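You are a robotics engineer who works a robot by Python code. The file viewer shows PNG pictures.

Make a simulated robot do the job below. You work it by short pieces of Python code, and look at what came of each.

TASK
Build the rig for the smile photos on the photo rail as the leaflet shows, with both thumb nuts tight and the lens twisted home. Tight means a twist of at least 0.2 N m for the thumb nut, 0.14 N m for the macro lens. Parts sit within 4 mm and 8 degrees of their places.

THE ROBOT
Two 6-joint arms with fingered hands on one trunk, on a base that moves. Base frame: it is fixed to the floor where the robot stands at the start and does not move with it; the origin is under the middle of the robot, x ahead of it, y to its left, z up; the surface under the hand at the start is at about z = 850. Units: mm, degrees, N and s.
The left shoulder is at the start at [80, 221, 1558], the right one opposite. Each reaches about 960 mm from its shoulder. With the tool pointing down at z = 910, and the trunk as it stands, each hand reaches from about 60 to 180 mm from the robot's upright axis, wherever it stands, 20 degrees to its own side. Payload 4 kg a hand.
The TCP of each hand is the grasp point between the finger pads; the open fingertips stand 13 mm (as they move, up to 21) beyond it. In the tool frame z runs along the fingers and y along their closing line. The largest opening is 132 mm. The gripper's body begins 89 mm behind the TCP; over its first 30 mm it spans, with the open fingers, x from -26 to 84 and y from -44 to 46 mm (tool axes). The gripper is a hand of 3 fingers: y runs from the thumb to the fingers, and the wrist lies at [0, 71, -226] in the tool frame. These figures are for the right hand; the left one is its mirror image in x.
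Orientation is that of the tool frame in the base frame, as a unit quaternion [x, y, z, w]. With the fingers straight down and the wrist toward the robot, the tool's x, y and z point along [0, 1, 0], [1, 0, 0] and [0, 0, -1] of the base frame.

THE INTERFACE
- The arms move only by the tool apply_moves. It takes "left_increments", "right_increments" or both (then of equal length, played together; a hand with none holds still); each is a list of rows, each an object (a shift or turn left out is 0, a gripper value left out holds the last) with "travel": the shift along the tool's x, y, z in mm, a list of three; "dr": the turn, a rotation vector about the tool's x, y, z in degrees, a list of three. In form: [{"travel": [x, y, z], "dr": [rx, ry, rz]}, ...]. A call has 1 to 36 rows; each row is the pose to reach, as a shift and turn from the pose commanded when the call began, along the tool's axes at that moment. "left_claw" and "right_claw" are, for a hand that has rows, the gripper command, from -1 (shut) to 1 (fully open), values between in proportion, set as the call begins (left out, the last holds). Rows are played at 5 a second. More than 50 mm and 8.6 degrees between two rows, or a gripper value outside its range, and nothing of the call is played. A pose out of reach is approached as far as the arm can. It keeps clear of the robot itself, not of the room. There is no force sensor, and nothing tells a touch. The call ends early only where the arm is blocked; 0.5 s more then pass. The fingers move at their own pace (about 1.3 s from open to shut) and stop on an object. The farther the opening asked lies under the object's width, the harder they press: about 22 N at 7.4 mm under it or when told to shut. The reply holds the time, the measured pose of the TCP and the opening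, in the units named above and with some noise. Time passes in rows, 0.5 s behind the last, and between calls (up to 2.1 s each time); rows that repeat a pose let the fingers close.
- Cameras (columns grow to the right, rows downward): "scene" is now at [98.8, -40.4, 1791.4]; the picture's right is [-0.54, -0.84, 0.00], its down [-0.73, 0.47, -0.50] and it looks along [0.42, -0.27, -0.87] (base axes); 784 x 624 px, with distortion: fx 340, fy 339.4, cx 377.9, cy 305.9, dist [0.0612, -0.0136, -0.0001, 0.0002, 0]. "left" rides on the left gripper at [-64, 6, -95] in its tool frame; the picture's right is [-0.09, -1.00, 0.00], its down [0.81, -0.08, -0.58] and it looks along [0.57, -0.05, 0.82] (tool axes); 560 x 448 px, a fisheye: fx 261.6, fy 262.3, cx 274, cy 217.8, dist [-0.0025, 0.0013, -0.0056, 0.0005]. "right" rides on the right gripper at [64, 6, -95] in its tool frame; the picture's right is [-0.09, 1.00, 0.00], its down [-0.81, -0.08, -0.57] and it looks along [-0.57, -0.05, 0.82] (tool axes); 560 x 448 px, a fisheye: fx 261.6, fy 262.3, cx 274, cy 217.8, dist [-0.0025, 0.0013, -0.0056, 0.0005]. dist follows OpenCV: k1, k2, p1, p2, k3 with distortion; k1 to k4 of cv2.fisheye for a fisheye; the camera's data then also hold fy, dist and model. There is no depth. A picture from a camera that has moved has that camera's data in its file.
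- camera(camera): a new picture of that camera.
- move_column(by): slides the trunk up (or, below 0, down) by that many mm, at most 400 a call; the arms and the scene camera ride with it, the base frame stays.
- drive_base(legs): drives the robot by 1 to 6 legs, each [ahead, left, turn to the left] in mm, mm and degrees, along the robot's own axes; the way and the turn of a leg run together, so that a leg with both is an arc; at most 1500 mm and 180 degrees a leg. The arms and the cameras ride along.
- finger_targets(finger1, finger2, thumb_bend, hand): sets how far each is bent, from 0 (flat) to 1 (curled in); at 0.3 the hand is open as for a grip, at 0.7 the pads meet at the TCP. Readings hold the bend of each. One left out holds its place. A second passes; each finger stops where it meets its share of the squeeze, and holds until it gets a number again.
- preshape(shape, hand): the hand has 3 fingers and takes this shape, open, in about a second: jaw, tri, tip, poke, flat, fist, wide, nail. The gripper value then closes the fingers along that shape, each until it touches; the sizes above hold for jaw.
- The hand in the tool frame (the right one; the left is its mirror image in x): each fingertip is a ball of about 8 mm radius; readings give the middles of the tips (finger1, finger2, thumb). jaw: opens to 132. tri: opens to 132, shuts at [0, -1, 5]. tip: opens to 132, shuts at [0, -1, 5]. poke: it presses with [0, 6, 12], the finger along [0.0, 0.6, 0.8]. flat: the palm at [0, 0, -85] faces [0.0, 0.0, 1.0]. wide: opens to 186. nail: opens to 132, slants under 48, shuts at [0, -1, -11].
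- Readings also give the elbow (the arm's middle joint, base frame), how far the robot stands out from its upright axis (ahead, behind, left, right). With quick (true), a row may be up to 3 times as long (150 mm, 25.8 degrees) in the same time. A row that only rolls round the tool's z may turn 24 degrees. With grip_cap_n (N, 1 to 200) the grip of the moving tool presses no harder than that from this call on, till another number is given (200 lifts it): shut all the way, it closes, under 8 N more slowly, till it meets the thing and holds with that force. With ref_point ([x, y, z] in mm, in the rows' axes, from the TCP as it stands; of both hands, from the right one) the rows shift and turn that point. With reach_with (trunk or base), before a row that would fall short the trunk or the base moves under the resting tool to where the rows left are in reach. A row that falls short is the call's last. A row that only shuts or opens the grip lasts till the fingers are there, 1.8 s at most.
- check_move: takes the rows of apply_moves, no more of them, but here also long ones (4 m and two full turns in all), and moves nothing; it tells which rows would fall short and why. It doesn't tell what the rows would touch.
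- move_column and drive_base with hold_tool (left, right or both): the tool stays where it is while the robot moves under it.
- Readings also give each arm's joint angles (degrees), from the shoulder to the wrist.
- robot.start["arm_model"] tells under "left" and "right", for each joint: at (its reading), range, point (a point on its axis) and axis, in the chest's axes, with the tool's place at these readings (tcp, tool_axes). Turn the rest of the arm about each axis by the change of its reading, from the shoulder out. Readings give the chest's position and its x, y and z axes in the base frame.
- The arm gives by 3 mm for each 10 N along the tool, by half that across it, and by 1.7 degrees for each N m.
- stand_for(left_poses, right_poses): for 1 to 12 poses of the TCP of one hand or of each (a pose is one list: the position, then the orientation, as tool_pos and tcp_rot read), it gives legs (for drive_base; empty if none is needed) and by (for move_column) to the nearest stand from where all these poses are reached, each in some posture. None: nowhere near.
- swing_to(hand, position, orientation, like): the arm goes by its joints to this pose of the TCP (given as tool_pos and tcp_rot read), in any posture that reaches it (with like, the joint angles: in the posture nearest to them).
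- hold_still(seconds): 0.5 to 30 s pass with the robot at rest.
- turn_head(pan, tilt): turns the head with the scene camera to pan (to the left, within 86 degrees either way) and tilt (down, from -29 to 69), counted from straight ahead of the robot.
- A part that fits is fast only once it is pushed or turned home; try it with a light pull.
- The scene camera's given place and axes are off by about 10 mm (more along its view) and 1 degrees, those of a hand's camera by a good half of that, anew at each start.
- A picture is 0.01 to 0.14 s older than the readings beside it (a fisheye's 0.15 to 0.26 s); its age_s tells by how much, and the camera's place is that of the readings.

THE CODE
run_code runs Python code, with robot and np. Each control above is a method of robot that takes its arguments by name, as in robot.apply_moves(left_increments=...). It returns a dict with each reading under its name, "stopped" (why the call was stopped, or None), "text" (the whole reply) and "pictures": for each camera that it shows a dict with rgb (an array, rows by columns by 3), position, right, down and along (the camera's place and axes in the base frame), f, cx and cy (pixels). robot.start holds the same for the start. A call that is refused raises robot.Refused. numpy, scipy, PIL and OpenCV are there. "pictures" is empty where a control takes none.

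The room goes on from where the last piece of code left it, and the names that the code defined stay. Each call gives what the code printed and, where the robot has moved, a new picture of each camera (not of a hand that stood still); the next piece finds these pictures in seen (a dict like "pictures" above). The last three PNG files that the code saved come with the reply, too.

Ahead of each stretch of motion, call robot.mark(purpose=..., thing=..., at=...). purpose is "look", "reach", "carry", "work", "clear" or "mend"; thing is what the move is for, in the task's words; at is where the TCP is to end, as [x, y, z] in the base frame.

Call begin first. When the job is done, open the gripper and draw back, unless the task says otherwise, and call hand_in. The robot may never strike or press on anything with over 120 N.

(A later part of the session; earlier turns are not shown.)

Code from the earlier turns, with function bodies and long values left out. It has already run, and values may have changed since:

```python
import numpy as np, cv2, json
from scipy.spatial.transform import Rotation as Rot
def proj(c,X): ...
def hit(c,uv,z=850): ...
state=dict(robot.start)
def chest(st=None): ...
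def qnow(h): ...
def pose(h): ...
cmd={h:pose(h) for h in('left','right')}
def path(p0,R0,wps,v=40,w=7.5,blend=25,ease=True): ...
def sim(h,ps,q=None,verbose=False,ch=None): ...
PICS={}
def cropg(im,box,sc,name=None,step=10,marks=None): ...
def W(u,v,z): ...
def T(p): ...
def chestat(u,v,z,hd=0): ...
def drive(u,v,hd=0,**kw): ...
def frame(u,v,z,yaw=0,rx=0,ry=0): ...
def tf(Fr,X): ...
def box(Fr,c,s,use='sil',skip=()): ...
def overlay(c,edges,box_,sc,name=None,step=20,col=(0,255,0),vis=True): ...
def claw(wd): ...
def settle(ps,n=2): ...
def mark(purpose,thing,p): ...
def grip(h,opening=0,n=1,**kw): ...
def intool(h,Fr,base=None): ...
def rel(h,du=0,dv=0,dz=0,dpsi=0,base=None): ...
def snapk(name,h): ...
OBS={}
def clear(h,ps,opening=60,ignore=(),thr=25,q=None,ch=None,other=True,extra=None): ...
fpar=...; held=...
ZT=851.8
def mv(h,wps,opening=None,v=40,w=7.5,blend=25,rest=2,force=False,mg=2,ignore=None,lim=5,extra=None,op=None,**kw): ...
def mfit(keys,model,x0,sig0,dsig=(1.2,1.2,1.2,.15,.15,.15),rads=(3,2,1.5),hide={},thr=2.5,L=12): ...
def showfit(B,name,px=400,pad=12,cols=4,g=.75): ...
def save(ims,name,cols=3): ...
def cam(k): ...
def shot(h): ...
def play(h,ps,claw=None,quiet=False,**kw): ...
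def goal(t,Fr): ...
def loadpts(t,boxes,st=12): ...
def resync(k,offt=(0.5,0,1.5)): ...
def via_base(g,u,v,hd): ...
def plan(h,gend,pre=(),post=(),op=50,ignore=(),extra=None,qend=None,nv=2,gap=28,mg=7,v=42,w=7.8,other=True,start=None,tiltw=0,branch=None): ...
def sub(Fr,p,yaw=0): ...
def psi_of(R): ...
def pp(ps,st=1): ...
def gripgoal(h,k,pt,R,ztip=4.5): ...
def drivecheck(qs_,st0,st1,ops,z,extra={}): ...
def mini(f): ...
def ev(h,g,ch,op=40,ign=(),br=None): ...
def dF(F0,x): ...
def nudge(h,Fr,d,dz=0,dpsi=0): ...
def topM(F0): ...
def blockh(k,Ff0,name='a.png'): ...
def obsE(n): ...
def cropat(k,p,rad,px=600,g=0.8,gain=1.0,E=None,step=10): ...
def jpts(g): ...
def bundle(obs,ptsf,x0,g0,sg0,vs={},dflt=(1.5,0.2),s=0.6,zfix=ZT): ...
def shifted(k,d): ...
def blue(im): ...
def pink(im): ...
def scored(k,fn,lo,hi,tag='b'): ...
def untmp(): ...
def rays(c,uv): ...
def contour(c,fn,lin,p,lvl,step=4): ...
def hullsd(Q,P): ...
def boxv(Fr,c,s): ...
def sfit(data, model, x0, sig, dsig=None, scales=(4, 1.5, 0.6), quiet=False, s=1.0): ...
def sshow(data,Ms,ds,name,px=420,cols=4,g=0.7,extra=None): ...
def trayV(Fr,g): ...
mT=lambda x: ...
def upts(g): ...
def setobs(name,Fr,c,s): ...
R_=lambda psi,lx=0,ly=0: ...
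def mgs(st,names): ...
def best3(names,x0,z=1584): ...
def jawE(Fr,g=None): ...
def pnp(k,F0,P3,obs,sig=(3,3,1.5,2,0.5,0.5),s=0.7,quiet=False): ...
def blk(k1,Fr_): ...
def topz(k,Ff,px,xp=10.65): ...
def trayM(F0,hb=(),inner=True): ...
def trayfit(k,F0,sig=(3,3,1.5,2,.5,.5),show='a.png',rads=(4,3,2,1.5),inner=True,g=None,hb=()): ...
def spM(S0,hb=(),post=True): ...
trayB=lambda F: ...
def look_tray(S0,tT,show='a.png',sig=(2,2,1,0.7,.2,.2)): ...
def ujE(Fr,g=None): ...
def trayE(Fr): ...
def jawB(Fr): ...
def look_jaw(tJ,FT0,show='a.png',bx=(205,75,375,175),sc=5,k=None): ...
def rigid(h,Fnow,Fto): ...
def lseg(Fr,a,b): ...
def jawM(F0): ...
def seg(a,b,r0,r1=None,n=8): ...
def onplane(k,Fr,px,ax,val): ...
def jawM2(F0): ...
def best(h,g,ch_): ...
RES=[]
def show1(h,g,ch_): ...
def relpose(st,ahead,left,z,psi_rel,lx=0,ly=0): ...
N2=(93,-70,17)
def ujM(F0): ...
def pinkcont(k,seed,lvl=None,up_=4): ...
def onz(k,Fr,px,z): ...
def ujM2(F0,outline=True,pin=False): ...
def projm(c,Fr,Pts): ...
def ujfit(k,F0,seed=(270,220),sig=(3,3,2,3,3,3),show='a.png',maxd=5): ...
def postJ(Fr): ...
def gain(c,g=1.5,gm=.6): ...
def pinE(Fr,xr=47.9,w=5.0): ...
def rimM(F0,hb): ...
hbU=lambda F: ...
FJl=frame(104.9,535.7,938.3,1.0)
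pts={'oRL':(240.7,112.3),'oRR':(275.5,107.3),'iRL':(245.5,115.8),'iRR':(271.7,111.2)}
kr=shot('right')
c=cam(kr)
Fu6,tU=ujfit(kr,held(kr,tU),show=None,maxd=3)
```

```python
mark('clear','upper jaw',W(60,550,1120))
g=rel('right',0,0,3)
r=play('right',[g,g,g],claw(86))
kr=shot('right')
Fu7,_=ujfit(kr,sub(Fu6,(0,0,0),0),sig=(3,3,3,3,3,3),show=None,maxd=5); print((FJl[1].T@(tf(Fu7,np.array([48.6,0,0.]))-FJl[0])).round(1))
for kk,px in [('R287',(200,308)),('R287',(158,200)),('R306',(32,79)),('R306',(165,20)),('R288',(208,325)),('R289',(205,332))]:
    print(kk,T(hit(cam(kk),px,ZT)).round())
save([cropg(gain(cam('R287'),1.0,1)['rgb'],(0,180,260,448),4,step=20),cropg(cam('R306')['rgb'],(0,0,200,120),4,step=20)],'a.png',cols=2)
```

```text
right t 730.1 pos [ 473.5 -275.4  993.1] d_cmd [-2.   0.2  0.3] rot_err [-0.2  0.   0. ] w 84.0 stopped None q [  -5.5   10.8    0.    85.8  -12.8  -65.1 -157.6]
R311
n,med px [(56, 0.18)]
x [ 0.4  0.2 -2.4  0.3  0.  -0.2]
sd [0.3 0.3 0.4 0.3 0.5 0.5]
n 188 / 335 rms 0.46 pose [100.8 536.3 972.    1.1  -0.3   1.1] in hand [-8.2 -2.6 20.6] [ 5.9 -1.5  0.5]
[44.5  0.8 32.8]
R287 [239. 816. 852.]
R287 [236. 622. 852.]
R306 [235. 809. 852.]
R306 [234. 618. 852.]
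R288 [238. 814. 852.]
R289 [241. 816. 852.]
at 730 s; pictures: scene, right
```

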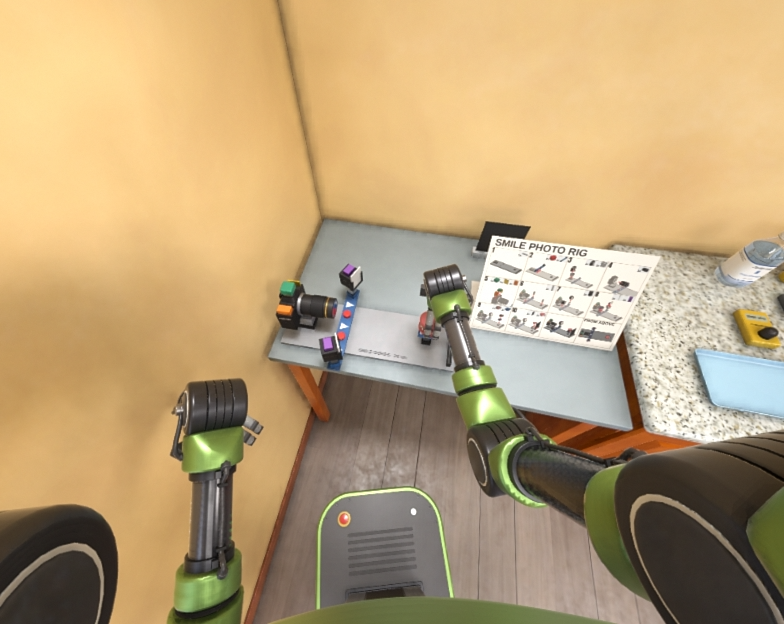

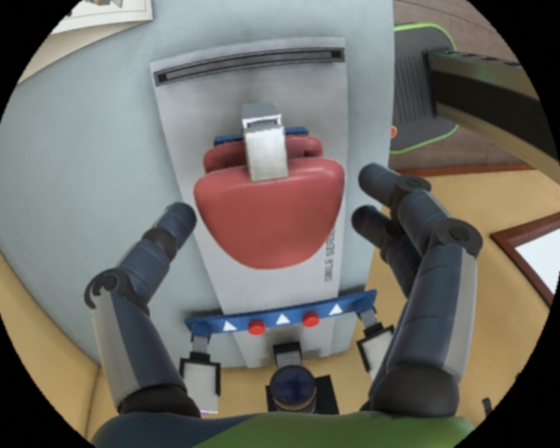

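```python
FUs=sub(FJl,(-3.9,0.8,33),0)
setobs('ujawS',FUs,(2,0,13),(62,68,26)); setobs('ubrack',FUs,(38,0,20),(22,16,9))
setobs('easelback',frame(444,797,ZT,0),(0,0,134),(424,44,268)); setobs('easelfoot',frame(444,718,ZT,0),(0,0,4),(424,200,8))
ST=(235,235,0); chS=chestat(ST[0],ST[1],1586,ST[2]); ch=chest()
gS=(W(285,895,1165),R_(180,0,8))
gN=via_base(gS,*ST); print(T(gN[0]),psi_of(gN[1]))
print(ev('right',gN,ch,30,(),-1), ev('right',gS,chS,30,(),-1))
for z in (1100,1040,997): print(z,ev('right',(W(302.7,934,z),R_(180,0,8)),chS,30,(),-1))
p,R=cmd['right']
ps=path(p,R,[rel('right',0,0,45),gN],v=38,blend=25)
pp(ps); clear('right',ps,86)
qr_=sim('right',ps)[1][-1]
drivecheck({'left':qnow('left'),'right':qr_},N2,ST,{'left':84,'right':86},1586)
print(mini(drive)); print(state['robot x, y, heading'], T(np.r_[state['robot x, y, heading'][:2],0]))
```

```text
[ -47.4  581.6 1165. ] -163.4
m7 e82 j4=83 j6=-78 j7=-164 {} m8 e78 j4=84 j6=-78 j7=-163 {}
1100 m10 e89 j4=68 j6=-65 j7=-161 {'wallB/fin': 16}
1040 m14 e89 j4=58 j6=-56 j7=-157 {'wallB/fin': 16, 'backdrop/fin': 28}
997 m18 e93 j4=48 j6=-48 j7=-153 {'wallB/fin': 16, 'backdrop/fin': 13}
0 [ 109.  539. 1003.] [ 0.  -0.1 -1. ] -178.5
1 [ 106.  539. 1031.] [ 0.  -0.1 -1. ] -178.5
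2 [  87.  545. 1056.] [ 0.  -0.1 -1. ] -176.4
3 [  61.  552. 1077.] [ 0.1 -0.1 -1. ] -173.9
4 [  35.  559. 1098.] [ 0.1 -0.  -1. ] -171.4
5 [   9.  566. 1119.] [ 0.1 -0.  -1. ] -168.9
6 [ -17.  573. 1140.] [ 0.1  0.  -1. ] -166.4
7 [ -40.  579. 1159.] [ 0.1  0.  -1. ] -164.2
8 [ -47.  582. 1165.] [ 0.1  0.  -1. ] -163.4
right rows 9 margin 7.7 err 0.0 near {('ljaw', 'fin'): (21, 0), ('ujawS', 'fin'): (8, 0)} qend [ -21.   31.    0.   83.  -20.  -78. -164.]
left {'wallL/fin': 44}
right {'leaflet/fin': 38, 'easelback/fin': 32, 'wallB/fin': 41}
rpose (0) →p0, Rr0; state 'robot x, y, heading' [] 2 [] →a0, hd; np .degrees TA (1) + a0 - →th; Rr0 .T W u, v 0 (3) p0 - @ →d; Rot .from_euler 'z' th neg 2 / True ('degrees',) (3) .apply d (1) np .sinc th 360 / (1) / →d; upd robot .drive_base () 'legs' float d 0 [] (1) float d 1 [] (1) float th (1) l3 l1 m1 kw (1) (1) →r; print r 'stopped' [] J r 'text' [] None 200 J 'ok' state 'robot x, y, heading' [] T rpose (0) 0 [] (1) (3) rpose (0) →p1, Rr1; Rr1, Rr0 .T @ →D; cmd FOR →h, p1; D cmd h [] 0 [] p0 - @ + D cmd h [] 1 [] @ t2 cmd h →; show r, h (2) l0 RES h →; J STAND 0 [] 1 += →; r RET ;
[-91.6, -67.4, -2.1] [ 93.2 -65.2   0. ]
at 730 s; pictures: none, as the robot has not moved
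```

```python
import types
mine={'RES','keep','idx','gaps','order','gain','rows','P','OUT','ST','N2','PR','PL','UP','UD','PH','RIM','GT','xs','best','obs','res','im','W_','H_','rigid','onz','onplane','topz','blk','show1','relpose','projm','lseg','seg','pts','top','mid','post','pre','FT','Ft','Fh','Fj','P0','pc','zp','wps','ctr','S0','S1','S2','B2','kp','kt','kA','t0','hbU','pinE','m1','m2','t1','t2'}
def names(co):
    import dis
    s={i.argval for i in dis.get_instructions(co) if i.opname in('LOAD_GLOBAL','STORE_GLOBAL')}
    for c_ in co.co_consts:
        if isinstance(c_,types.CodeType): s|=names(c_)
    return s
for n,f in list(globals().items()):
    if isinstance(f,types.FunctionType) and f.__code__.co_filename.startswith('code') and int(f.__code__.co_filename[4:])<461:
        u=names(f.__code__)&mine
        if u: print(n,u)
print(RES)
```

```text
leafres {'idx'}
drive {'RES'}
note_res {'RES'}
body {'seg'}
[]
at 730 s; pictures: none, as the robot has not moved
```

```python
RES={'left':[],'right':[]}
gS=(W(280,890,1175),R_(174,0,8))
gN=via_base(gS,*ST)
ps=path(p,R,[rel('right',0,0,45),gN],v=38,blend=25)
clear('right',ps,86)
qr_=sim('right',ps)[1][-1]
drivecheck({'left':qnow('left'),'right':qr_},N2,ST,{'left':84,'right':86},1586)
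r=play('right',settle(ps,1))
kr=shot('right'); snapk('S_jaws','scene')
save([cropat(kr,W(110,536,975),70)],'a.png')
```

```text
right rows 9 margin 13.1 err 0.0 near {('ljaw', 'fin'): (21, 0), ('ujawS', 'fin'): (8, 0)} qend [ -22.   32.    0.   83.  -24.  -82. -158.]
left {'wallL/fin': 44}
right {'leaflet/fin': 47, 'easelback/fin': 43, 'wallB/fin': 46}
right t 732.3 pos [ 558.8 -135.6 1175.7] d_cmd [-2.5  0.8  0.7] rot_err [-0.2  0.  -0.1] w 84.6 stopped None q [ -22.7   30.9    0.    85.2  -24.2  -82.6 -158.3]
R312
at 732 s; pictures: scene, right, a.png
```

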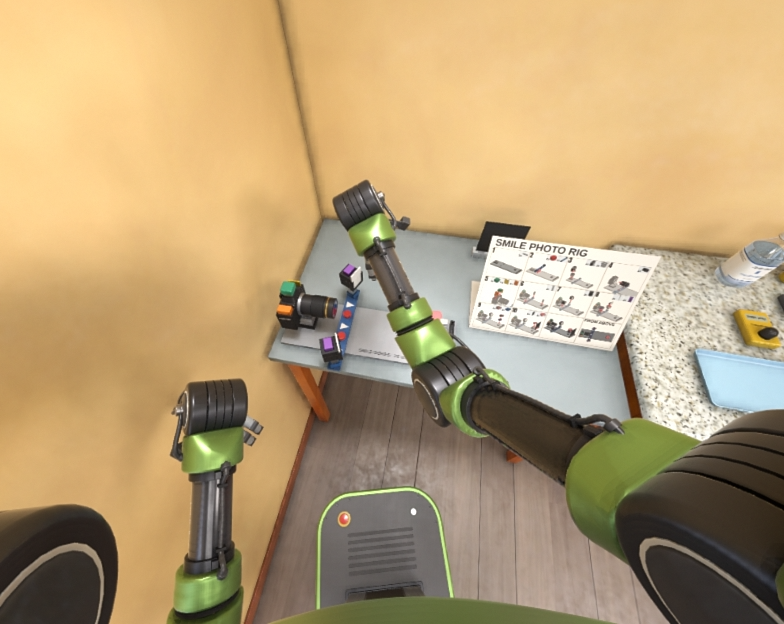

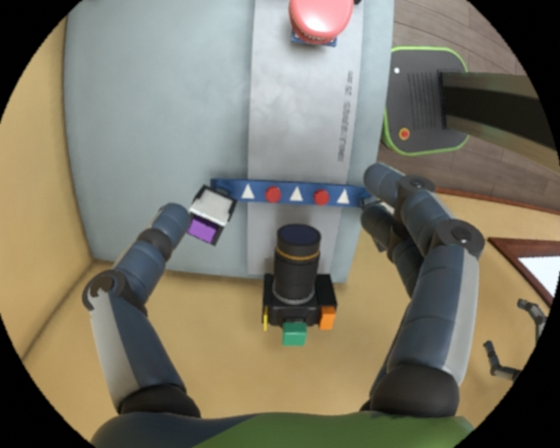

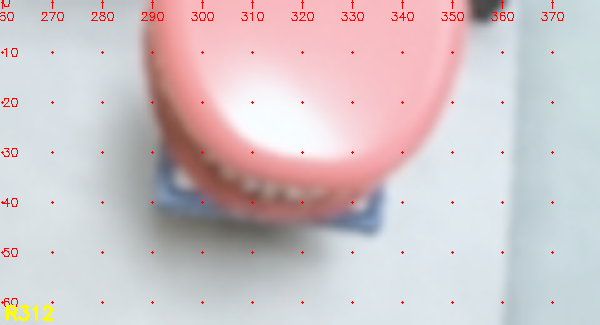

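```python
mark('reach','backdrop',W(302.7,934,997))
r=drive(*ST)
kr=shot('right'); resync(kr); kl=shot('left'); resync(kl)
print(T(pose('right')[0]),psi_of(pose('right')[1]),T(pose('left')[0]))
FBD=frame(302.7,934,ZT,0)
c=cam(kr)
save([overlay(c,box(FBD,(0,0,76),(139,4,152),'all')+box(FBD,(0,0,12.5),(160,27.6,25),'all'),(170,40,390,280),4,step=20)],'a.png')
```

```text
ok [141.9, -292.9, -19.0] [231.9 228.3   0. ]
left t 735.3 pos [ 528.3 -128.  1097.7] d_cmd [-2.1 -2.1 -2.3] rot_err [ 0.   0.  -0.2] w 82.9 stopped None q [  -0.4  -27.     0.   138.6  -34.   -89.3 -125.9]
right t 735.3 pos [ 748.5 -551.6 1176.7] d_cmd [ 1.5 -4.   1.7] rot_err [-0.2 -0.2 -0.1] w 84.6 stopped None q [ -22.7   30.9    0.    85.3  -24.2  -82.6 -158.3]
R313
L314
[ 282.5  885.8 1176.7] 173.7 [ -48.1  541.4 1097.7]
at 735 s; pictures: scene, right, left, a.png
```

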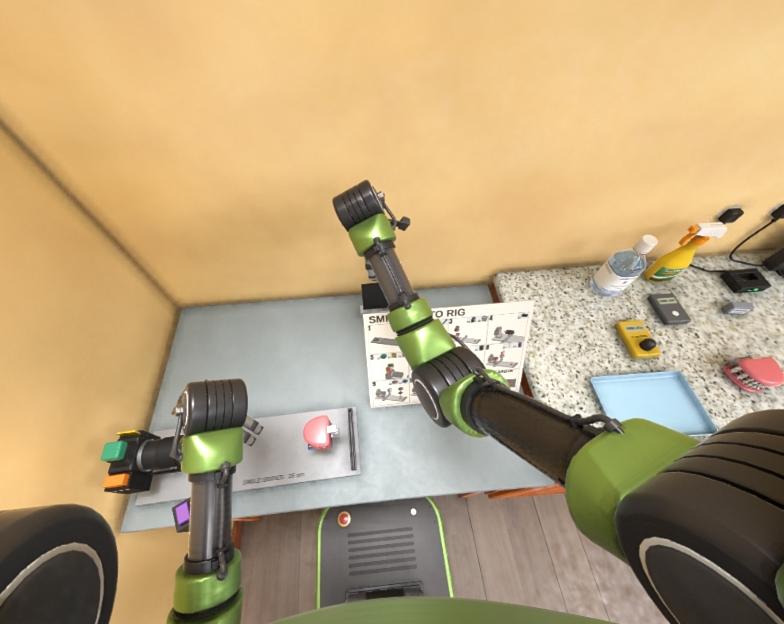

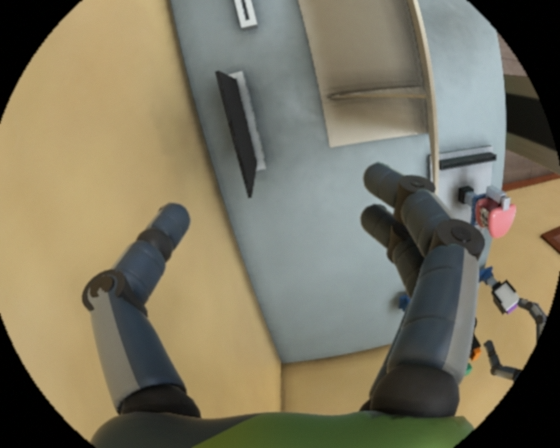

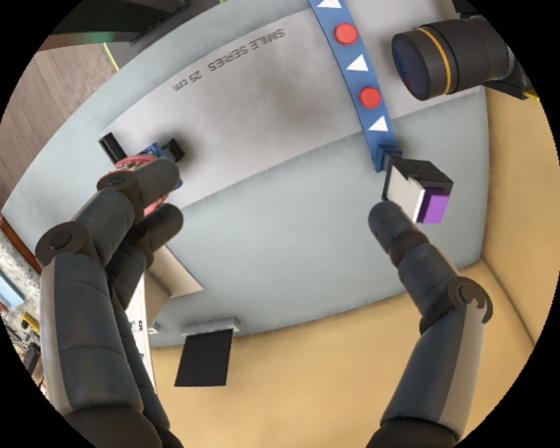

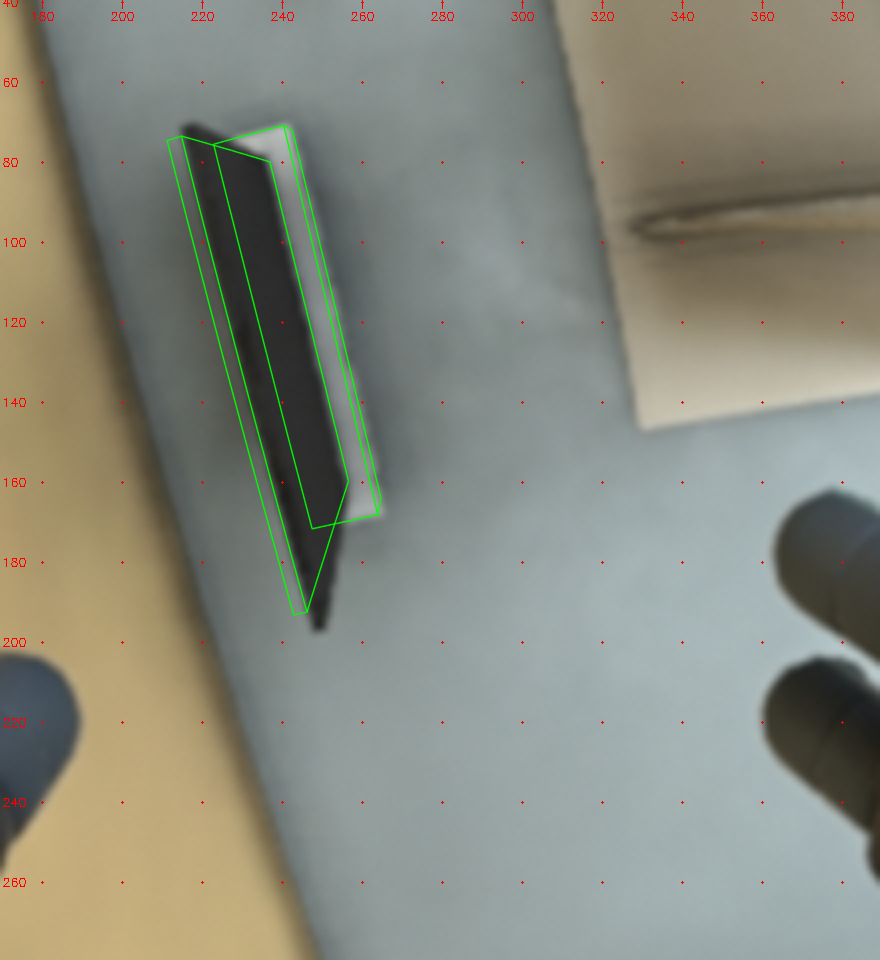

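```python
def cardM(F0):
    def m(x):
        Fr=dF(F0,x); w,t,hh=x[6:9]
        Hd=(frame(302.7,934,ZT,0),(0,0,12.5),np.array([160,27.6,25.]))
        E=box(Fr,(0,0,(hh+26)/2),(w,t,hh-26),'sil',skip=('bot',))
        return E,[]
    return m
ims=[]
for kk in ['R313','L314','L304','L296']:
    c=gain(cam(kk),1.2,.8); px=np.ravel(proj(c,W(302.7,934,930)))[:2]; hw=75
    x0=int(min(560-2*hw,max(0,px[0]-hw))); y0=int(min(448-2*hw,max(0,px[1]-hw))); b=(x0,y0,x0+2*hw,y0+2*hw)
    ims+=[overlay(c,box(FBD,(0,0,76),(139,4,152),'all')+box(FBD,(0,0,12.5),(160,27.6,25),'all'),b,5,step=10)]
save(ims,'a.png',cols=2)
```

```text
at 735 s; pictures: a.png
```

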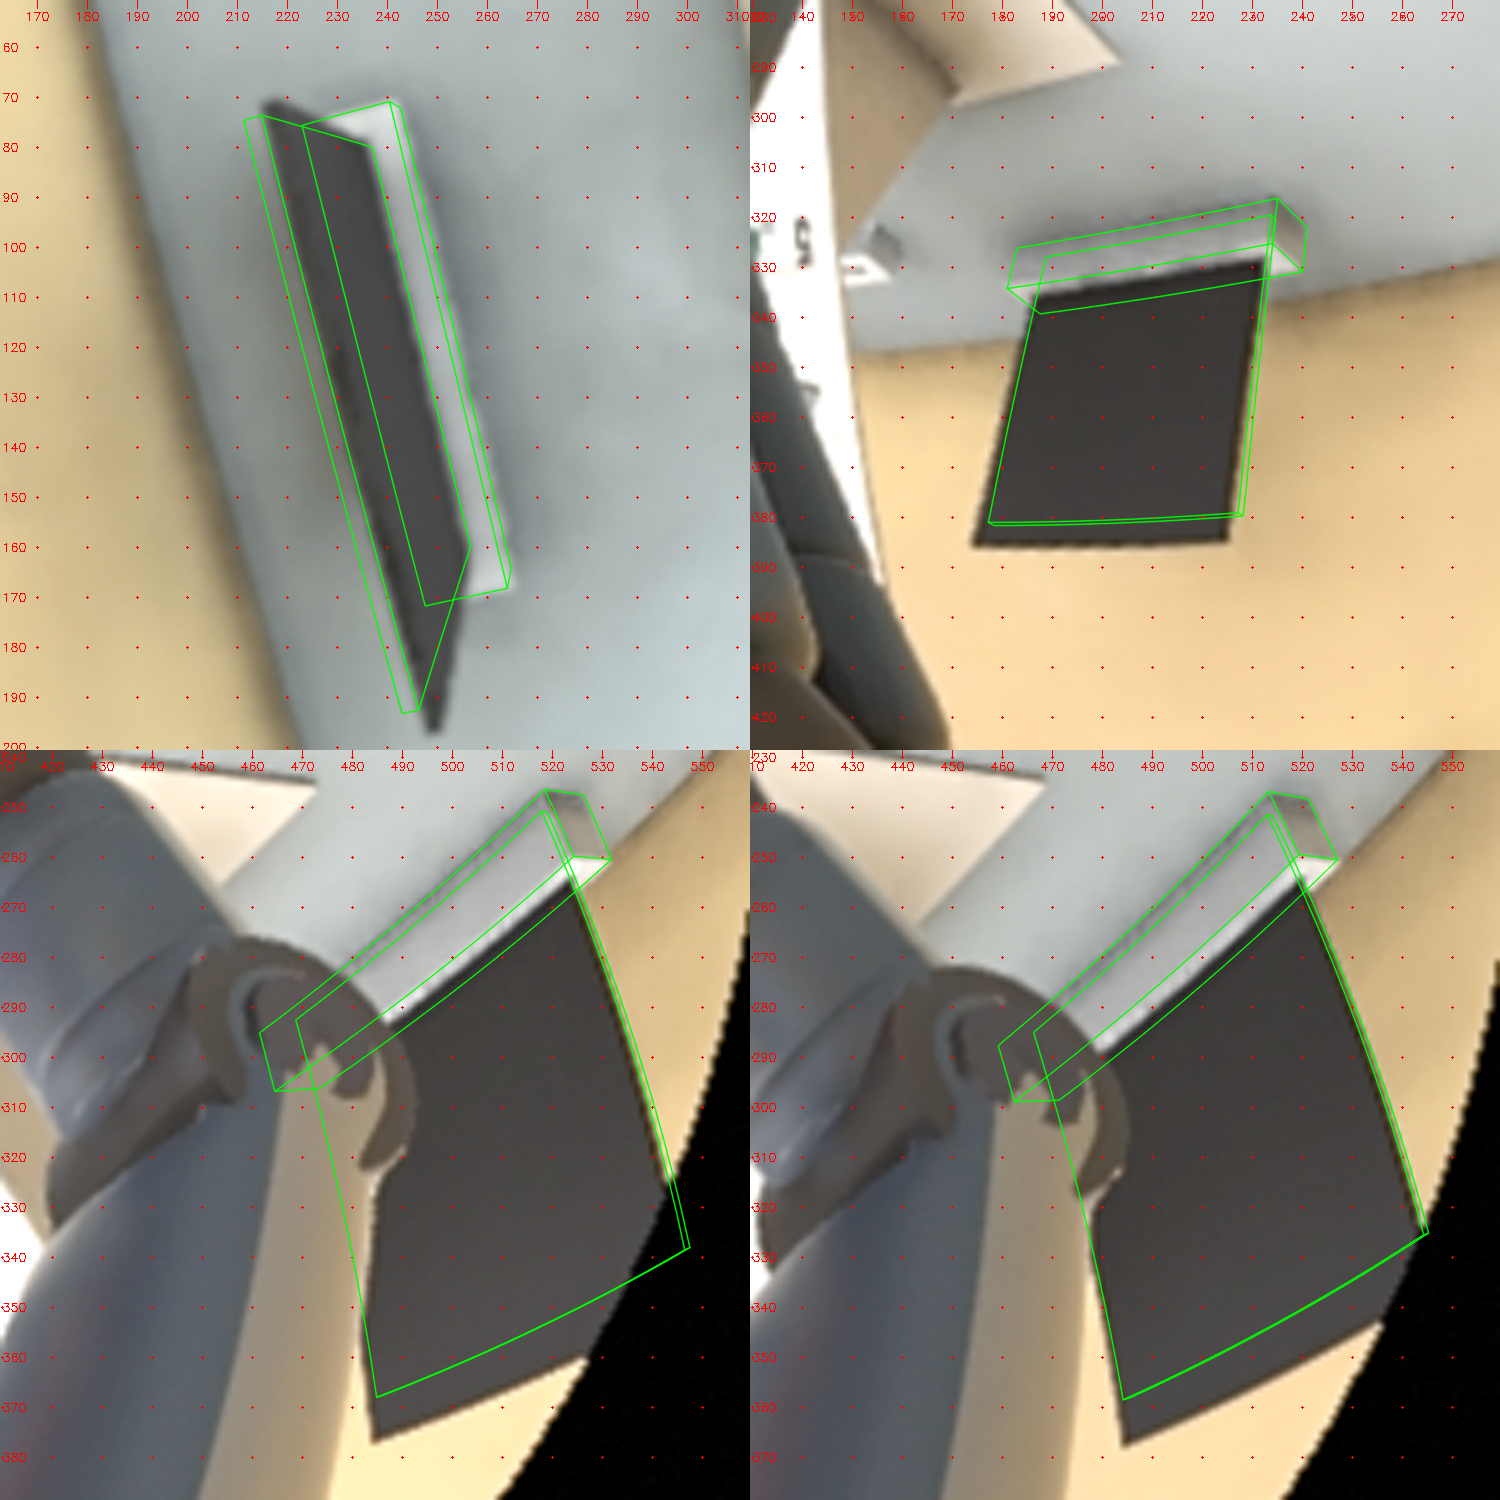

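```python
HD=frame(302.7,934,ZT,0)
def cardM(F0):
    def m(x):
        Fr=dF(F0,x); w,t,hh=x[6:9]
        E=box(Fr,(0,0,(hh+35)/2),(w,t,hh-35),'sil',skip=('bot',))
        Hh=dF(HD,np.r_[x[9],x[10],0,x[11],0,0])
        E+=box(Hh,(0,0,12.5),(160,27.6,25),'sil')
        return E,[(Fr,(0,0,hh/2+12),np.array([w-.5,t-.5,hh-25]))]
    return m
F0=frame(302.7,934,ZT,0,2.5,0)
x,B=mfit(['R313','L314','L304'],cardM(F0),[0]*6+[140,3,166,0,0,0],(3,3,.01,1,3,.3,2,1,6,2,2,1),dsig=(2,2,1.2,.2,.2,.2),rads=(5,4,3,2,1.5),L=10,hide={'L304':[(410,260,497,325),(410,300,483,400)]} if False else {})
FB=dF(F0,x); CB=list(x[6:9]); print(fpar(FB),CB,T(tf(FB,np.array([0,0,CB[2]]))))
showfit(B,'a.png',600,cols=3)
```

```text
n,med px [(112, 0.12), (60, 0.09), (64, 0.05)]
x [ -0.2  -1.5   0.    0.1  -0.4  -0.  139.6   3.3 169.8   0.2  -0.7   0.3]
sd [1.2 1.3 0.  0.2 0.2 0.2 0.7 0.4 0.6 1.1 1.2 0.2]
view shifts {'R313': [-0.5, 0.2, 0.2], 'L314': [-0.2, 0.6, 0.3], 'L304': [0.6, 0.6, 0.3]}
[302.5 932.5 851.7   0.1   2.1  -0. ] [np.float64(139.61524536256707), np.float64(3.3059696896832924), np.float64(169.79720056437864)] [ 302.5  926.2 1021.4]
at 735 s; pictures: a.png
```

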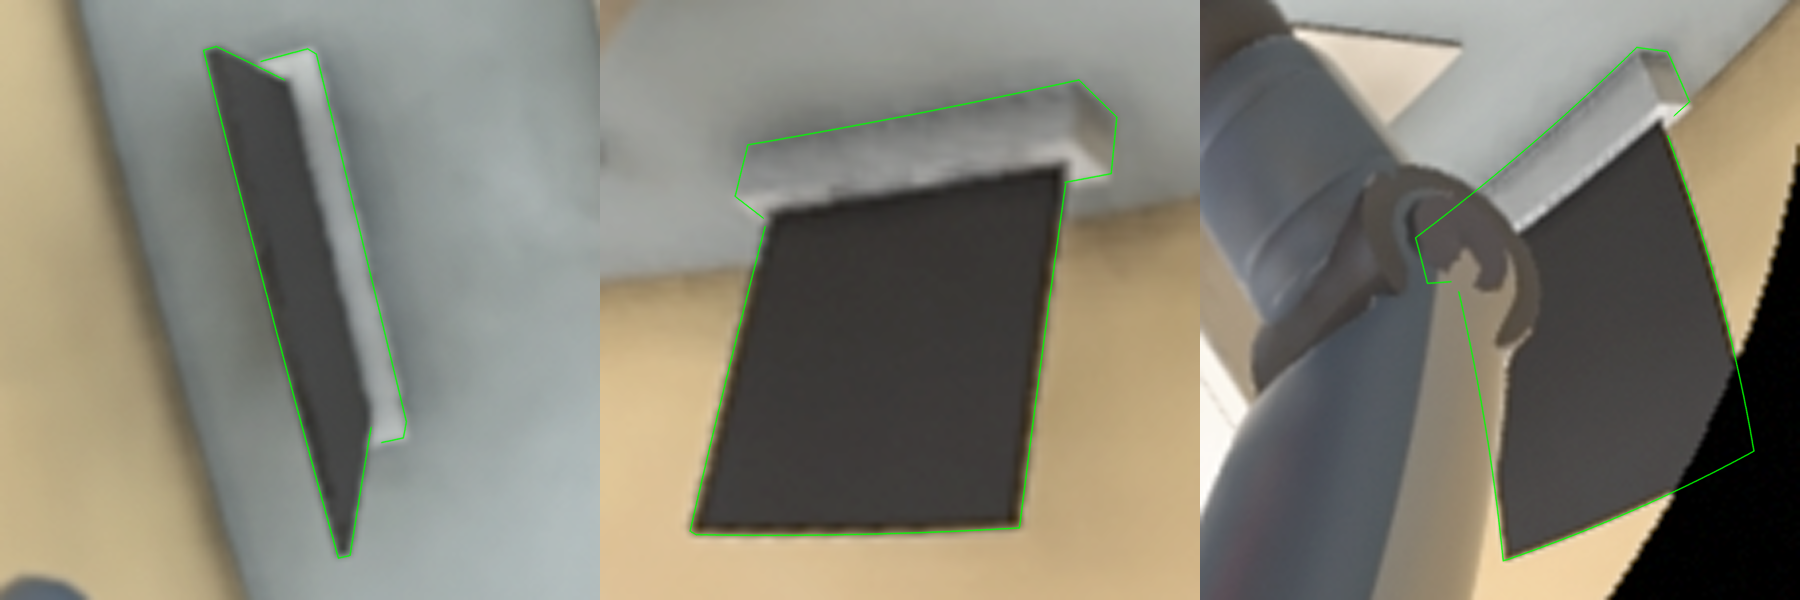

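```python
CB=[140.,3.,169.8]
setobs('backdrop',FB,(0,0,85),(140,3,170))
Rtab=frame(0,0,0,0)[1]
def Rcard(Fr,ly=8): return Fr[1]@Rtab.T@R_(180,0,ly)
Rg=Rcard(FB)
pt=tf(FB,np.array([0,0,CB[2]-12]))
g=(pt-Rg@np.array([0,0,4.5])+np.array([0,0,38.]),Rg)
p,R=cmd['right']
ps=path(p,R,[(g[0]+np.array([0,0,30.]),Rg),g],v=35,blend=20)
pp(ps); clear('right',ps,(86,32))
r=play('right',settle(ps,3),claw(32))
kr=shot('right')
def cardM2(F0,hb=(),lo=35):
    def m(x):
        Fr=dF(F0,x); w,t,hh=CB
        return box(Fr,(0,0,(hh+lo)/2),(w,t,hh-lo),'sil',skip=('bot',) if lo>0 else ()),list(hb)
    return m
save([overlay(gain(cam(kr),1.3,.7),box(FB,(0,0,CB[2]/2),CB,'all')+box(HD,(0,0,12.5),(160,27.6,25),'all'),(200,0,350,330),3,step=20)],'a.png')
```

```text
0 [ 284.  889. 1169.] [ 0.1 -0.  -1. ] 174.3
1 [ 289.  899. 1145.] [ 0.1  0.  -1. ] 175.9
2 [ 295.  912. 1116.] [ 0.1  0.  -1. ] 177.8
3 [ 300.  923. 1088.] [ 0.1  0.  -1. ] 179.7
4 [ 302.  926. 1061.] [ 0.1  0.  -1. ] -179.9
5 [ 302.  926. 1052.] [ 0.1  0.  -1. ] -179.9
right rows 6 margin 11.5 err 0.0 near {('wallB', 'fin'): (23, 3), ('backdrop', 'fin'): (25, 5)} qend [ -19.   32.    0.   63.  -22.  -57. -159.]
right t 737.3 pos [ 779.2 -582.7 1049.2] d_cmd [-1.5  0.3 -2.7] rot_err [-0.1  0.1  0.4] w 30.8 stopped None q [ -19.    30.2    0.    64.8  -21.9  -57.6 -158.8]
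R315
at 737 s; pictures: scene, right, a.png
```

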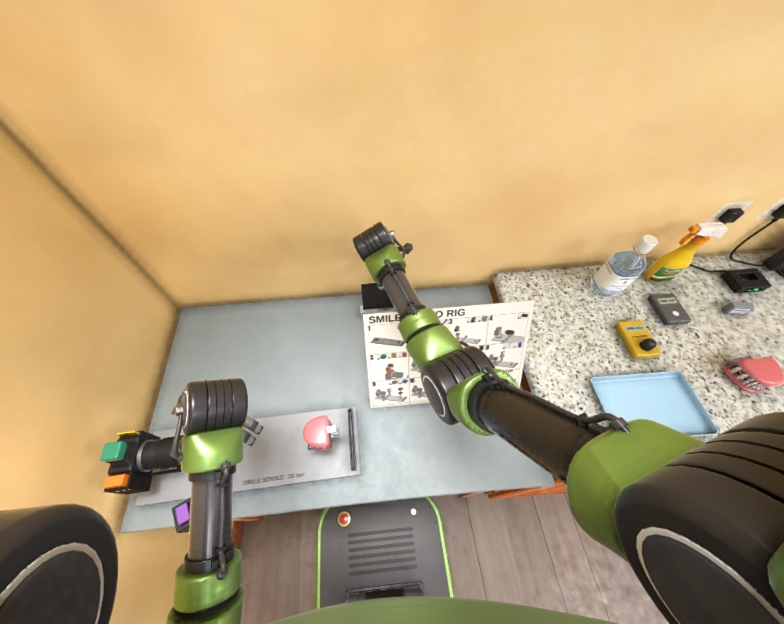

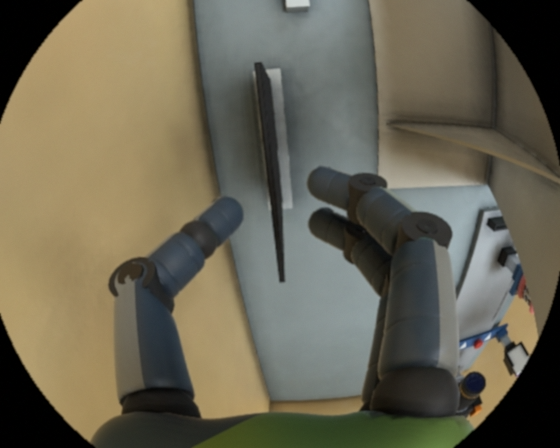

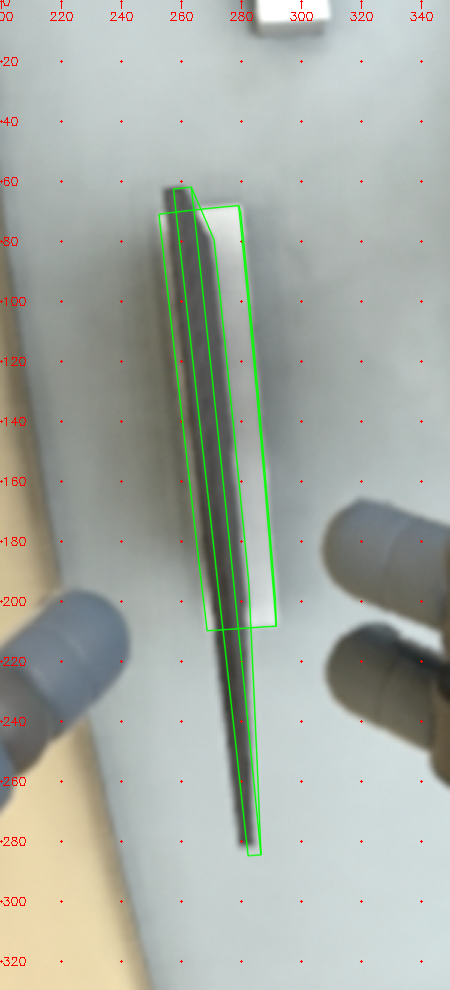

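```python
def cardM3(F0,hb=(),lo=26):
    # fit about the top centre
    def m(x):
        Fr=dF(F0,x); w,t,hh=CB
        return box(Fr,(0,0,-(hh-lo)/2),(w,x[6],hh-lo),'sil'),list(hb)
    return m
FBt=sub(FB,(0,0,CB[2]),0)
x,B=mfit([kr],cardM3(FBt),[0]*6+[3.],(3,3,3,1,1,.3,.5),dsig=(),rads=(5,4,3,2,1.5),L=10)
FBt=dF(FBt,x); print(fpar(FBt)); showfit(B,'a.png',700)
Rg=Rcard(FBt)
g=gripgoal('right',kr,tf(FBt,np.array([0,0,-12.])),Rg); print(T(g[0]),T(cmd['right'][0]))
```

```text
n,med px [(161, 0.12)]
x [ 0.7  1.9 -2.8 -0.1 -0.4  0.2  3.3]
sd [0.2 0.1 0.4 0.  0.1 0.2 0.1]
[ 303.2  928.1 1018.7    0.1    1.8    0.2]
[ 303.2  929.8 1013. ] [ 301.9  926.4 1051.9]
at 737 s; pictures: a.png
```

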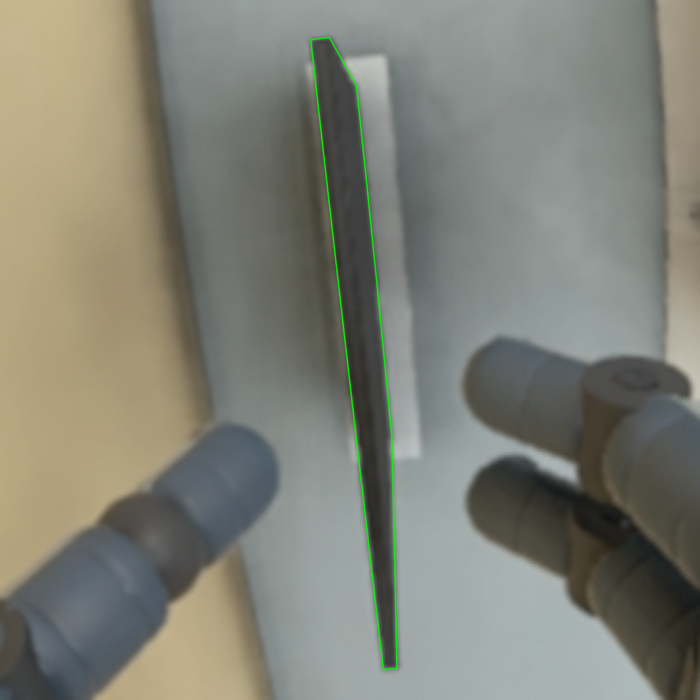

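```python
g=(g[0]+(W(0,1,0)-W(0,0,0)),g[1])
mv('right',[g],v=20,rest=2,ignore=('backdrop',))
kr=shot('right')
x,B=mfit([kr],cardM3(FBt),[0]*6+[3.3],(3,3,3,1,1,.3,.01),dsig=(),rads=(6,4,3,2,1.5),L=10)
FBt=dF(FBt,x); t=intool('right',FBt,PICS[kr]['base']); print(fpar(FBt), t[0]+t[1]@np.array([0,0,-12.]),t[1].round(3).tolist()); showfit(B,'a.png',700)
print(state['right_fingertips'])
```

```text
right rows 4 margin 13.9 err 0.0 near {} qend [ -18.   33.    0.   53.  -23.  -50. -155.]
right t 738.8 T [ 303.5  930.4 1011.8] d [ 0.3 -0.3 -1.2] w 31.2 mg 13.9
R316
n,med px [(196, 0.16)]
x [ 1.  -0.7 -0.  -0.1 -0.1 -0.2  3.3]
sd [0.1 0.  0.3 0.  0.  0.3 0. ]
[ 304.3  927.4 1018.7   -0.     1.6    0. ] [0.6 3.2 4.5] [[0.991, 0.004, 0.136], [0.005, -1.0, -0.005], [0.135, 0.005, -0.991]]
[[12.2, 24.3, 5.0], [-12.3, 23.9, 5.3], [0.0, -24.8, 4.5]]
at 739 s; pictures: scene, right, a.png
```

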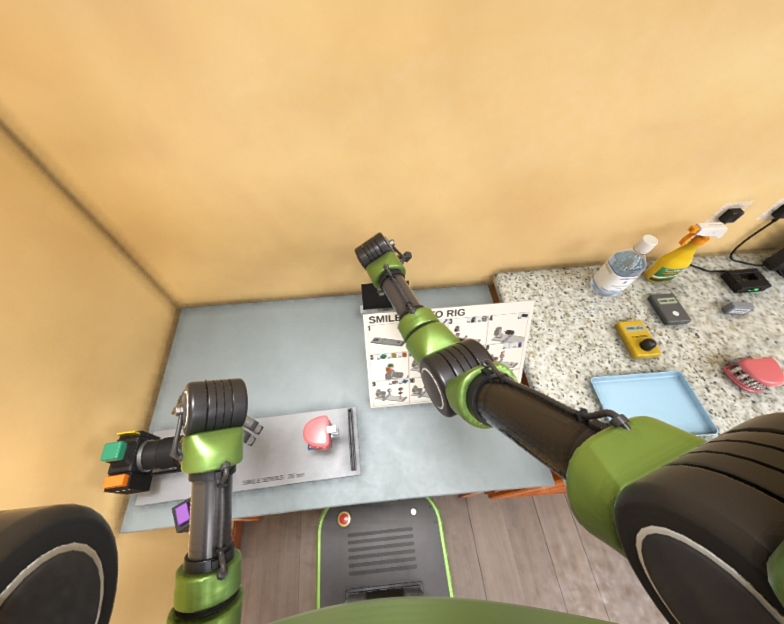

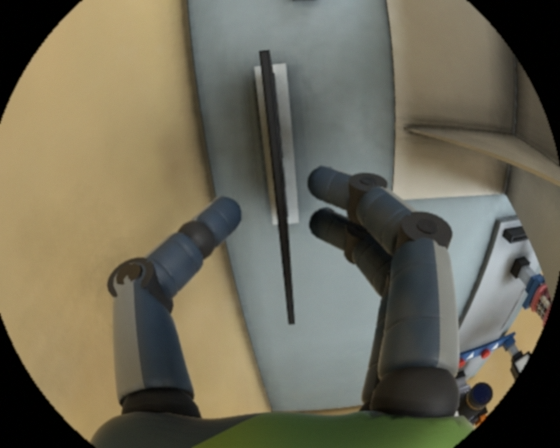

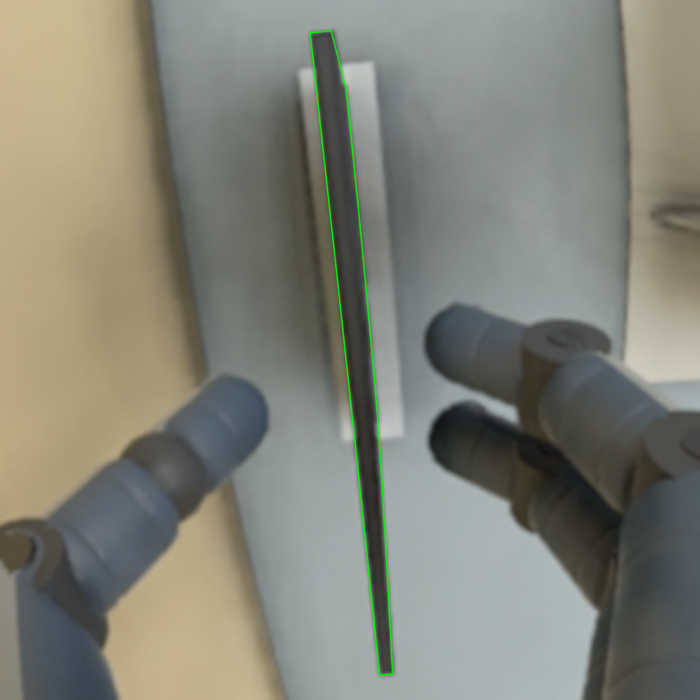

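```python
grip('right',0,1,grip_cap_n=12)
kr=shot('right')
def cardfit(k,F0,lo=26,sig=(2,3,2,2,3,1),rads=(6,4,3,2,1.5),show='a.png',hb=()):
    x,B=mfit([k],cardM3(F0,hb,lo),[0]*6+[3.3],tuple(sig)+(.01,),dsig=(),rads=rads,L=10)
    F=dF(F0,x); t=intool('right',F,PICS[k]['base'])
    print('top',fpar(F),'grip pt in hand',(t[0]+t[1]@np.array([0,0,-12.])).round(1),'up in hand',t[1][:,2].round(3),'x in hand',t[1][:,0].round(3),'bottom',T(tf(F,np.array([0,0,-CB[2]]))).round(1))
    if show: showfit(B,show,700)
    return F,t
F0=(FBt[0]+(W(0,3,0)-W(0,0,0)),FBt[1]@Rot.from_euler('x',-1,degrees=True).as_matrix())
FBt,tB=cardfit(kr,F0)
```

```text
right t 741.3 pos [ 783.9 -586.  1011.9] d_cmd [-0.5 -0.4 -1.1] rot_err [ 0.  -0.   0.2] w 0.0 stopped None q [ -18.5   32.     0.    55.5  -23.3  -50.5 -155.8]
   T [ 303.7  930.4 1011.9] tips [[12.6, 8.3, 5.6], [-12.1, 8.0, 5.3], [-0.3, -8.1, 4.3]]
R317
n,med px [(156, 0.18)]
x [ 0.3  0.5  0.6  0.5 -0.4  0.2  3.3]
sd [0.2 0.  0.3 0.  0.1 0.2 0. ]
top [ 304.6  930.9 1019.3    0.5    0.2    0.3] grip pt in hand [ 0.7 -0.   4.2] up in hand [ 0.1 -0.  -1. ] x in hand [ 1.  -0.   0.1] bottom [303.8 931.5 849.5]
at 741 s; pictures: scene, right, a.png
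```

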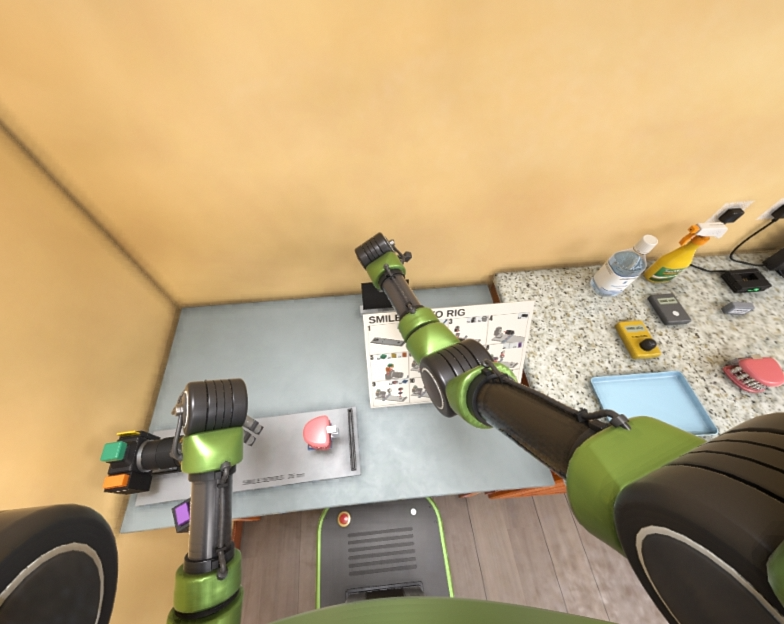

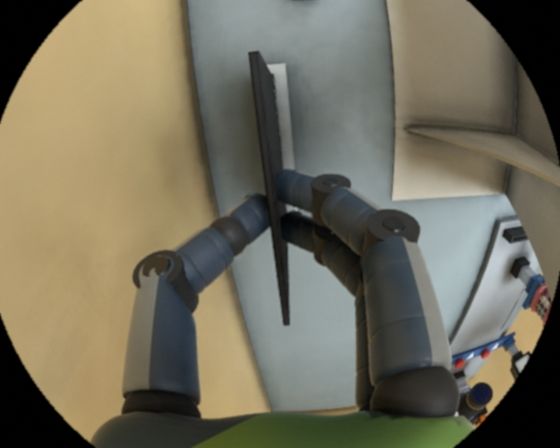

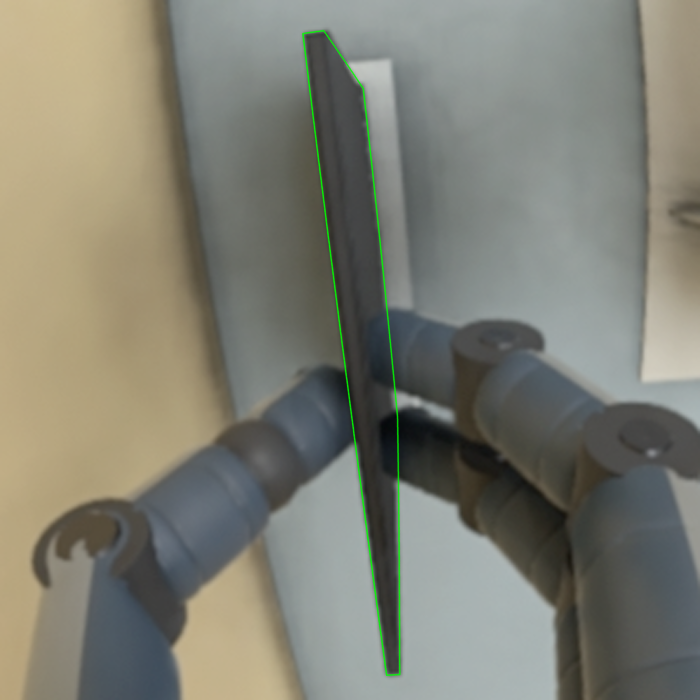

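```python
OBS.pop('backdrop',None)
ldB=loadpts(tB,[((0,0,-85),(140,6,170))],st=14)
SL=frame(177.2,536.4,887.6,1.4)   # top centre of the slot
def cardat(SL,dx,dy,dz): return sub(SL,(dx,dy,dz+CB[2]),90)
gh=goal(tB,cardat(SL,-6,0,16)); print(T(gh[0]),psi_of(gh[1]))
print(ev('right',gh,chest(),4,(),1))
gp=goal(tB,cardat(SL,6,110,24))
pre=[rel('right',0,0,45)]
ps=plan('right',gh,pre=pre,post=[gp],op=4,extra=ldB,branch=1,gap=32,nv=4,hint=[W(150,890,1085),W(115,790,1085)],mg=8)
pp(ps); clear('right',ps,4,extra=ldB,thr=35)
print(np.round(sim('right',ps)[1])[::2])
```

```text
[ 171.4  535.  1065.4] -88.8
m24 e64 j4=122 j6=-74 j7=132 {}
plan 12s 43 [(303, 931, 1027), (263, 922, 1086), (219, 914, 1128), (197, 898, 1172), (191, 863, 1210), (170, 829, 1214), (144, 812, 1176), (129, 790, 1121), (128, 765, 1074), (134, 753, 1056), (141, 747, 1061), (153, 727, 1067), (170, 688, 1069), (179, 628, 1072), (171, 535, 1065)]
0 [ 303.  931. 1027.] [ 0.1  0.  -1. ] -179.9
1 [ 300.  930. 1059.] [ 0.1  0.  -1. ] 179.0
2 [ 282.  926. 1073.] [ 0.1 -0.  -1. ] 172.2
3 [ 263.  922. 1086.] [-0. -0. -1.] 165.5
4 [ 247.  919. 1100.] [-0.1 -0.  -1. ] 158.9
5 [ 231.  916. 1114.] [-0.1 -0.  -1. ] 152.3
6 [ 219.  914. 1128.] [-0.2 -0.  -1. ] 146.2
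7 [ 208.  910. 1142.] [-0.3 -0.  -1. ] 140.2
8 [ 201.  905. 1157.] [-0.4  0.  -0.9] 135.0
9 [ 197.  898. 1172.] [-0.4  0.1 -0.9] 130.4
10 [ 195.  889. 1186.] [-0.5  0.1 -0.8] 126.7
11 [ 193.  877. 1199.] [-0.6  0.1 -0.8] 123.6
12 [ 191.  863. 1210.] [-0.7  0.2 -0.7] 121.0
13 [ 186.  849. 1217.] [-0.7  0.2 -0.7] 117.7
14 [ 179.  838. 1218.] [-0.8  0.3 -0.6] 113.9
15 [ 170.  829. 1214.] [-0.8  0.3 -0.5] 108.5
16 [ 161.  822. 1205.] [-0.8  0.4 -0.5] 102.0
17 [ 152.  817. 1192.] [-0.8  0.5 -0.4] 93.7
18 [ 144.  812. 1176.] [-0.7  0.6 -0.4] 84.0
19 [ 138.  805. 1158.] [-0.7  0.6 -0.4] 72.3
20 [ 132.  799. 1140.] [-0.6  0.7 -0.4] 58.6
21 [ 129.  790. 1121.] [-0.6  0.8 -0.4] 42.6
22 [ 127.  781. 1102.] [-0.5  0.8 -0.3] 25.3
23 [ 127.  773. 1087.] [-0.4  0.8 -0.4] 8.0
24 [ 128.  765. 1074.] [-0.3  0.9 -0.4] -7.3
25 [ 130.  759. 1065.] [-0.3  0.9 -0.4] -19.4
26 [ 132.  756. 1059.] [-0.2  0.9 -0.4] -28.8
27 [ 134.  753. 1056.] [-0.2  0.9 -0.5] -36.1
28 [ 136.  751. 1056.] [-0.1  0.8 -0.5] -41.8
29 [ 138.  749. 1058.] [-0.1  0.8 -0.6] -46.6
30 [ 141.  747. 1061.] [-0.1  0.8 -0.6] -50.9
31 [ 144.  743. 1064.] [-0.1  0.7 -0.7] -54.8
32 [ 148.  736. 1066.] [-0.1  0.7 -0.7] -58.7
33 [ 153.  727. 1067.] [-0.   0.6 -0.8] -62.7
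34 [ 159.  716. 1068.] [-0.   0.5 -0.8] -66.9
35 [ 164.  702. 1068.] [-0.   0.5 -0.9] -71.3
36 [ 170.  688. 1069.] [-0.   0.4 -0.9] -75.9
37 [ 174.  672. 1071.] [-0.   0.3 -1. ] -80.8
38 [ 178.  655. 1072.] [-0.   0.2 -1. ] -85.8
39 [ 179.  628. 1072.] [-0.   0.1 -1. ] -88.8
40 [ 176.  586. 1069.] [-0.   0.1 -1. ] -88.8
41 [ 173.  549. 1066.] [-0.   0.1 -1. ] -88.8
42 [ 171.  535. 1065.] [-0.   0.1 -1. ] -88.8
right rows 43 margin 14.3 err 0.0 near {('wallB', 'fin'): (21, 0), ('table', 'load'): (13, 0), ('bdholder', 'load'): (-12, 0), ('easelback', 'load'): (30, 9), ('leaflet', 'fin'): (27, 19), ('easelback', 'fin'): (31, 18), ('leaflet', 'load'): (34, 28), ('slot', 'load'): (15, 42), ('ljpost', 'load'): (14, 42), ('ubrack', 'load'): (18, 42), ('ljaw', 'load'): (33, 42), ('ujawS', 'load'): (34, 42)} qend [-46. -14.   0. 122.  25. -74. 132.]
[[ -18.   33.    0.   57.  -23.  -52. -157.]
 [ -20.   34.    0.   63.  -22.  -63. -150.]
 [ -21.   36.    0.   64.  -23.  -71. -135.]
 [ -22.   37.    0.   67.  -22.  -80. -121.]
 [ -22.   36.    0.   73.  -19.  -87. -109.]
 [ -20.   32.    0.   83.  -12.  -94.  -98.]
 [ -18.   27.    0.   95.   -4.  -97.  -86.]
 [ -18.   20.    0.  103.    2.  -97.  -71.]
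 [ -21.   14.    0.  106.    4.  -93.  -54.]
 [ -25.    9.    0.  106.    3.  -87.  -35.]
 [ -31.    5.    0.  104.    1.  -80.  -15.]
 [ -36.    1.    0.  101.   -1.  -73.    6.]
 [ -39.   -0.    0.   98.   -1.  -68.   24.]
 [ -41.   -1.    0.   97.    2.  -67.   39.]
 [ -41.    0.    0.   98.    7.  -68.   52.]
 [ -39.    1.    0.  100.   14.  -71.   64.]
 [ -37.    2.    0.  102.   19.  -74.   76.]
 [ -36.    2.    0.  105.   24.  -76.   89.]
 [ -34.    1.    0.  108.   27.  -79.  103.]
 [ -33.   -1.    0.  111.   30.  -81.  118.]
 [ -39.   -8.    0.  118.   28.  -78.  127.]
 [ -46.  -14.    0.  122.   25.  -74.  132.]]
at 741 s; pictures: none, as the robot has not moved
```

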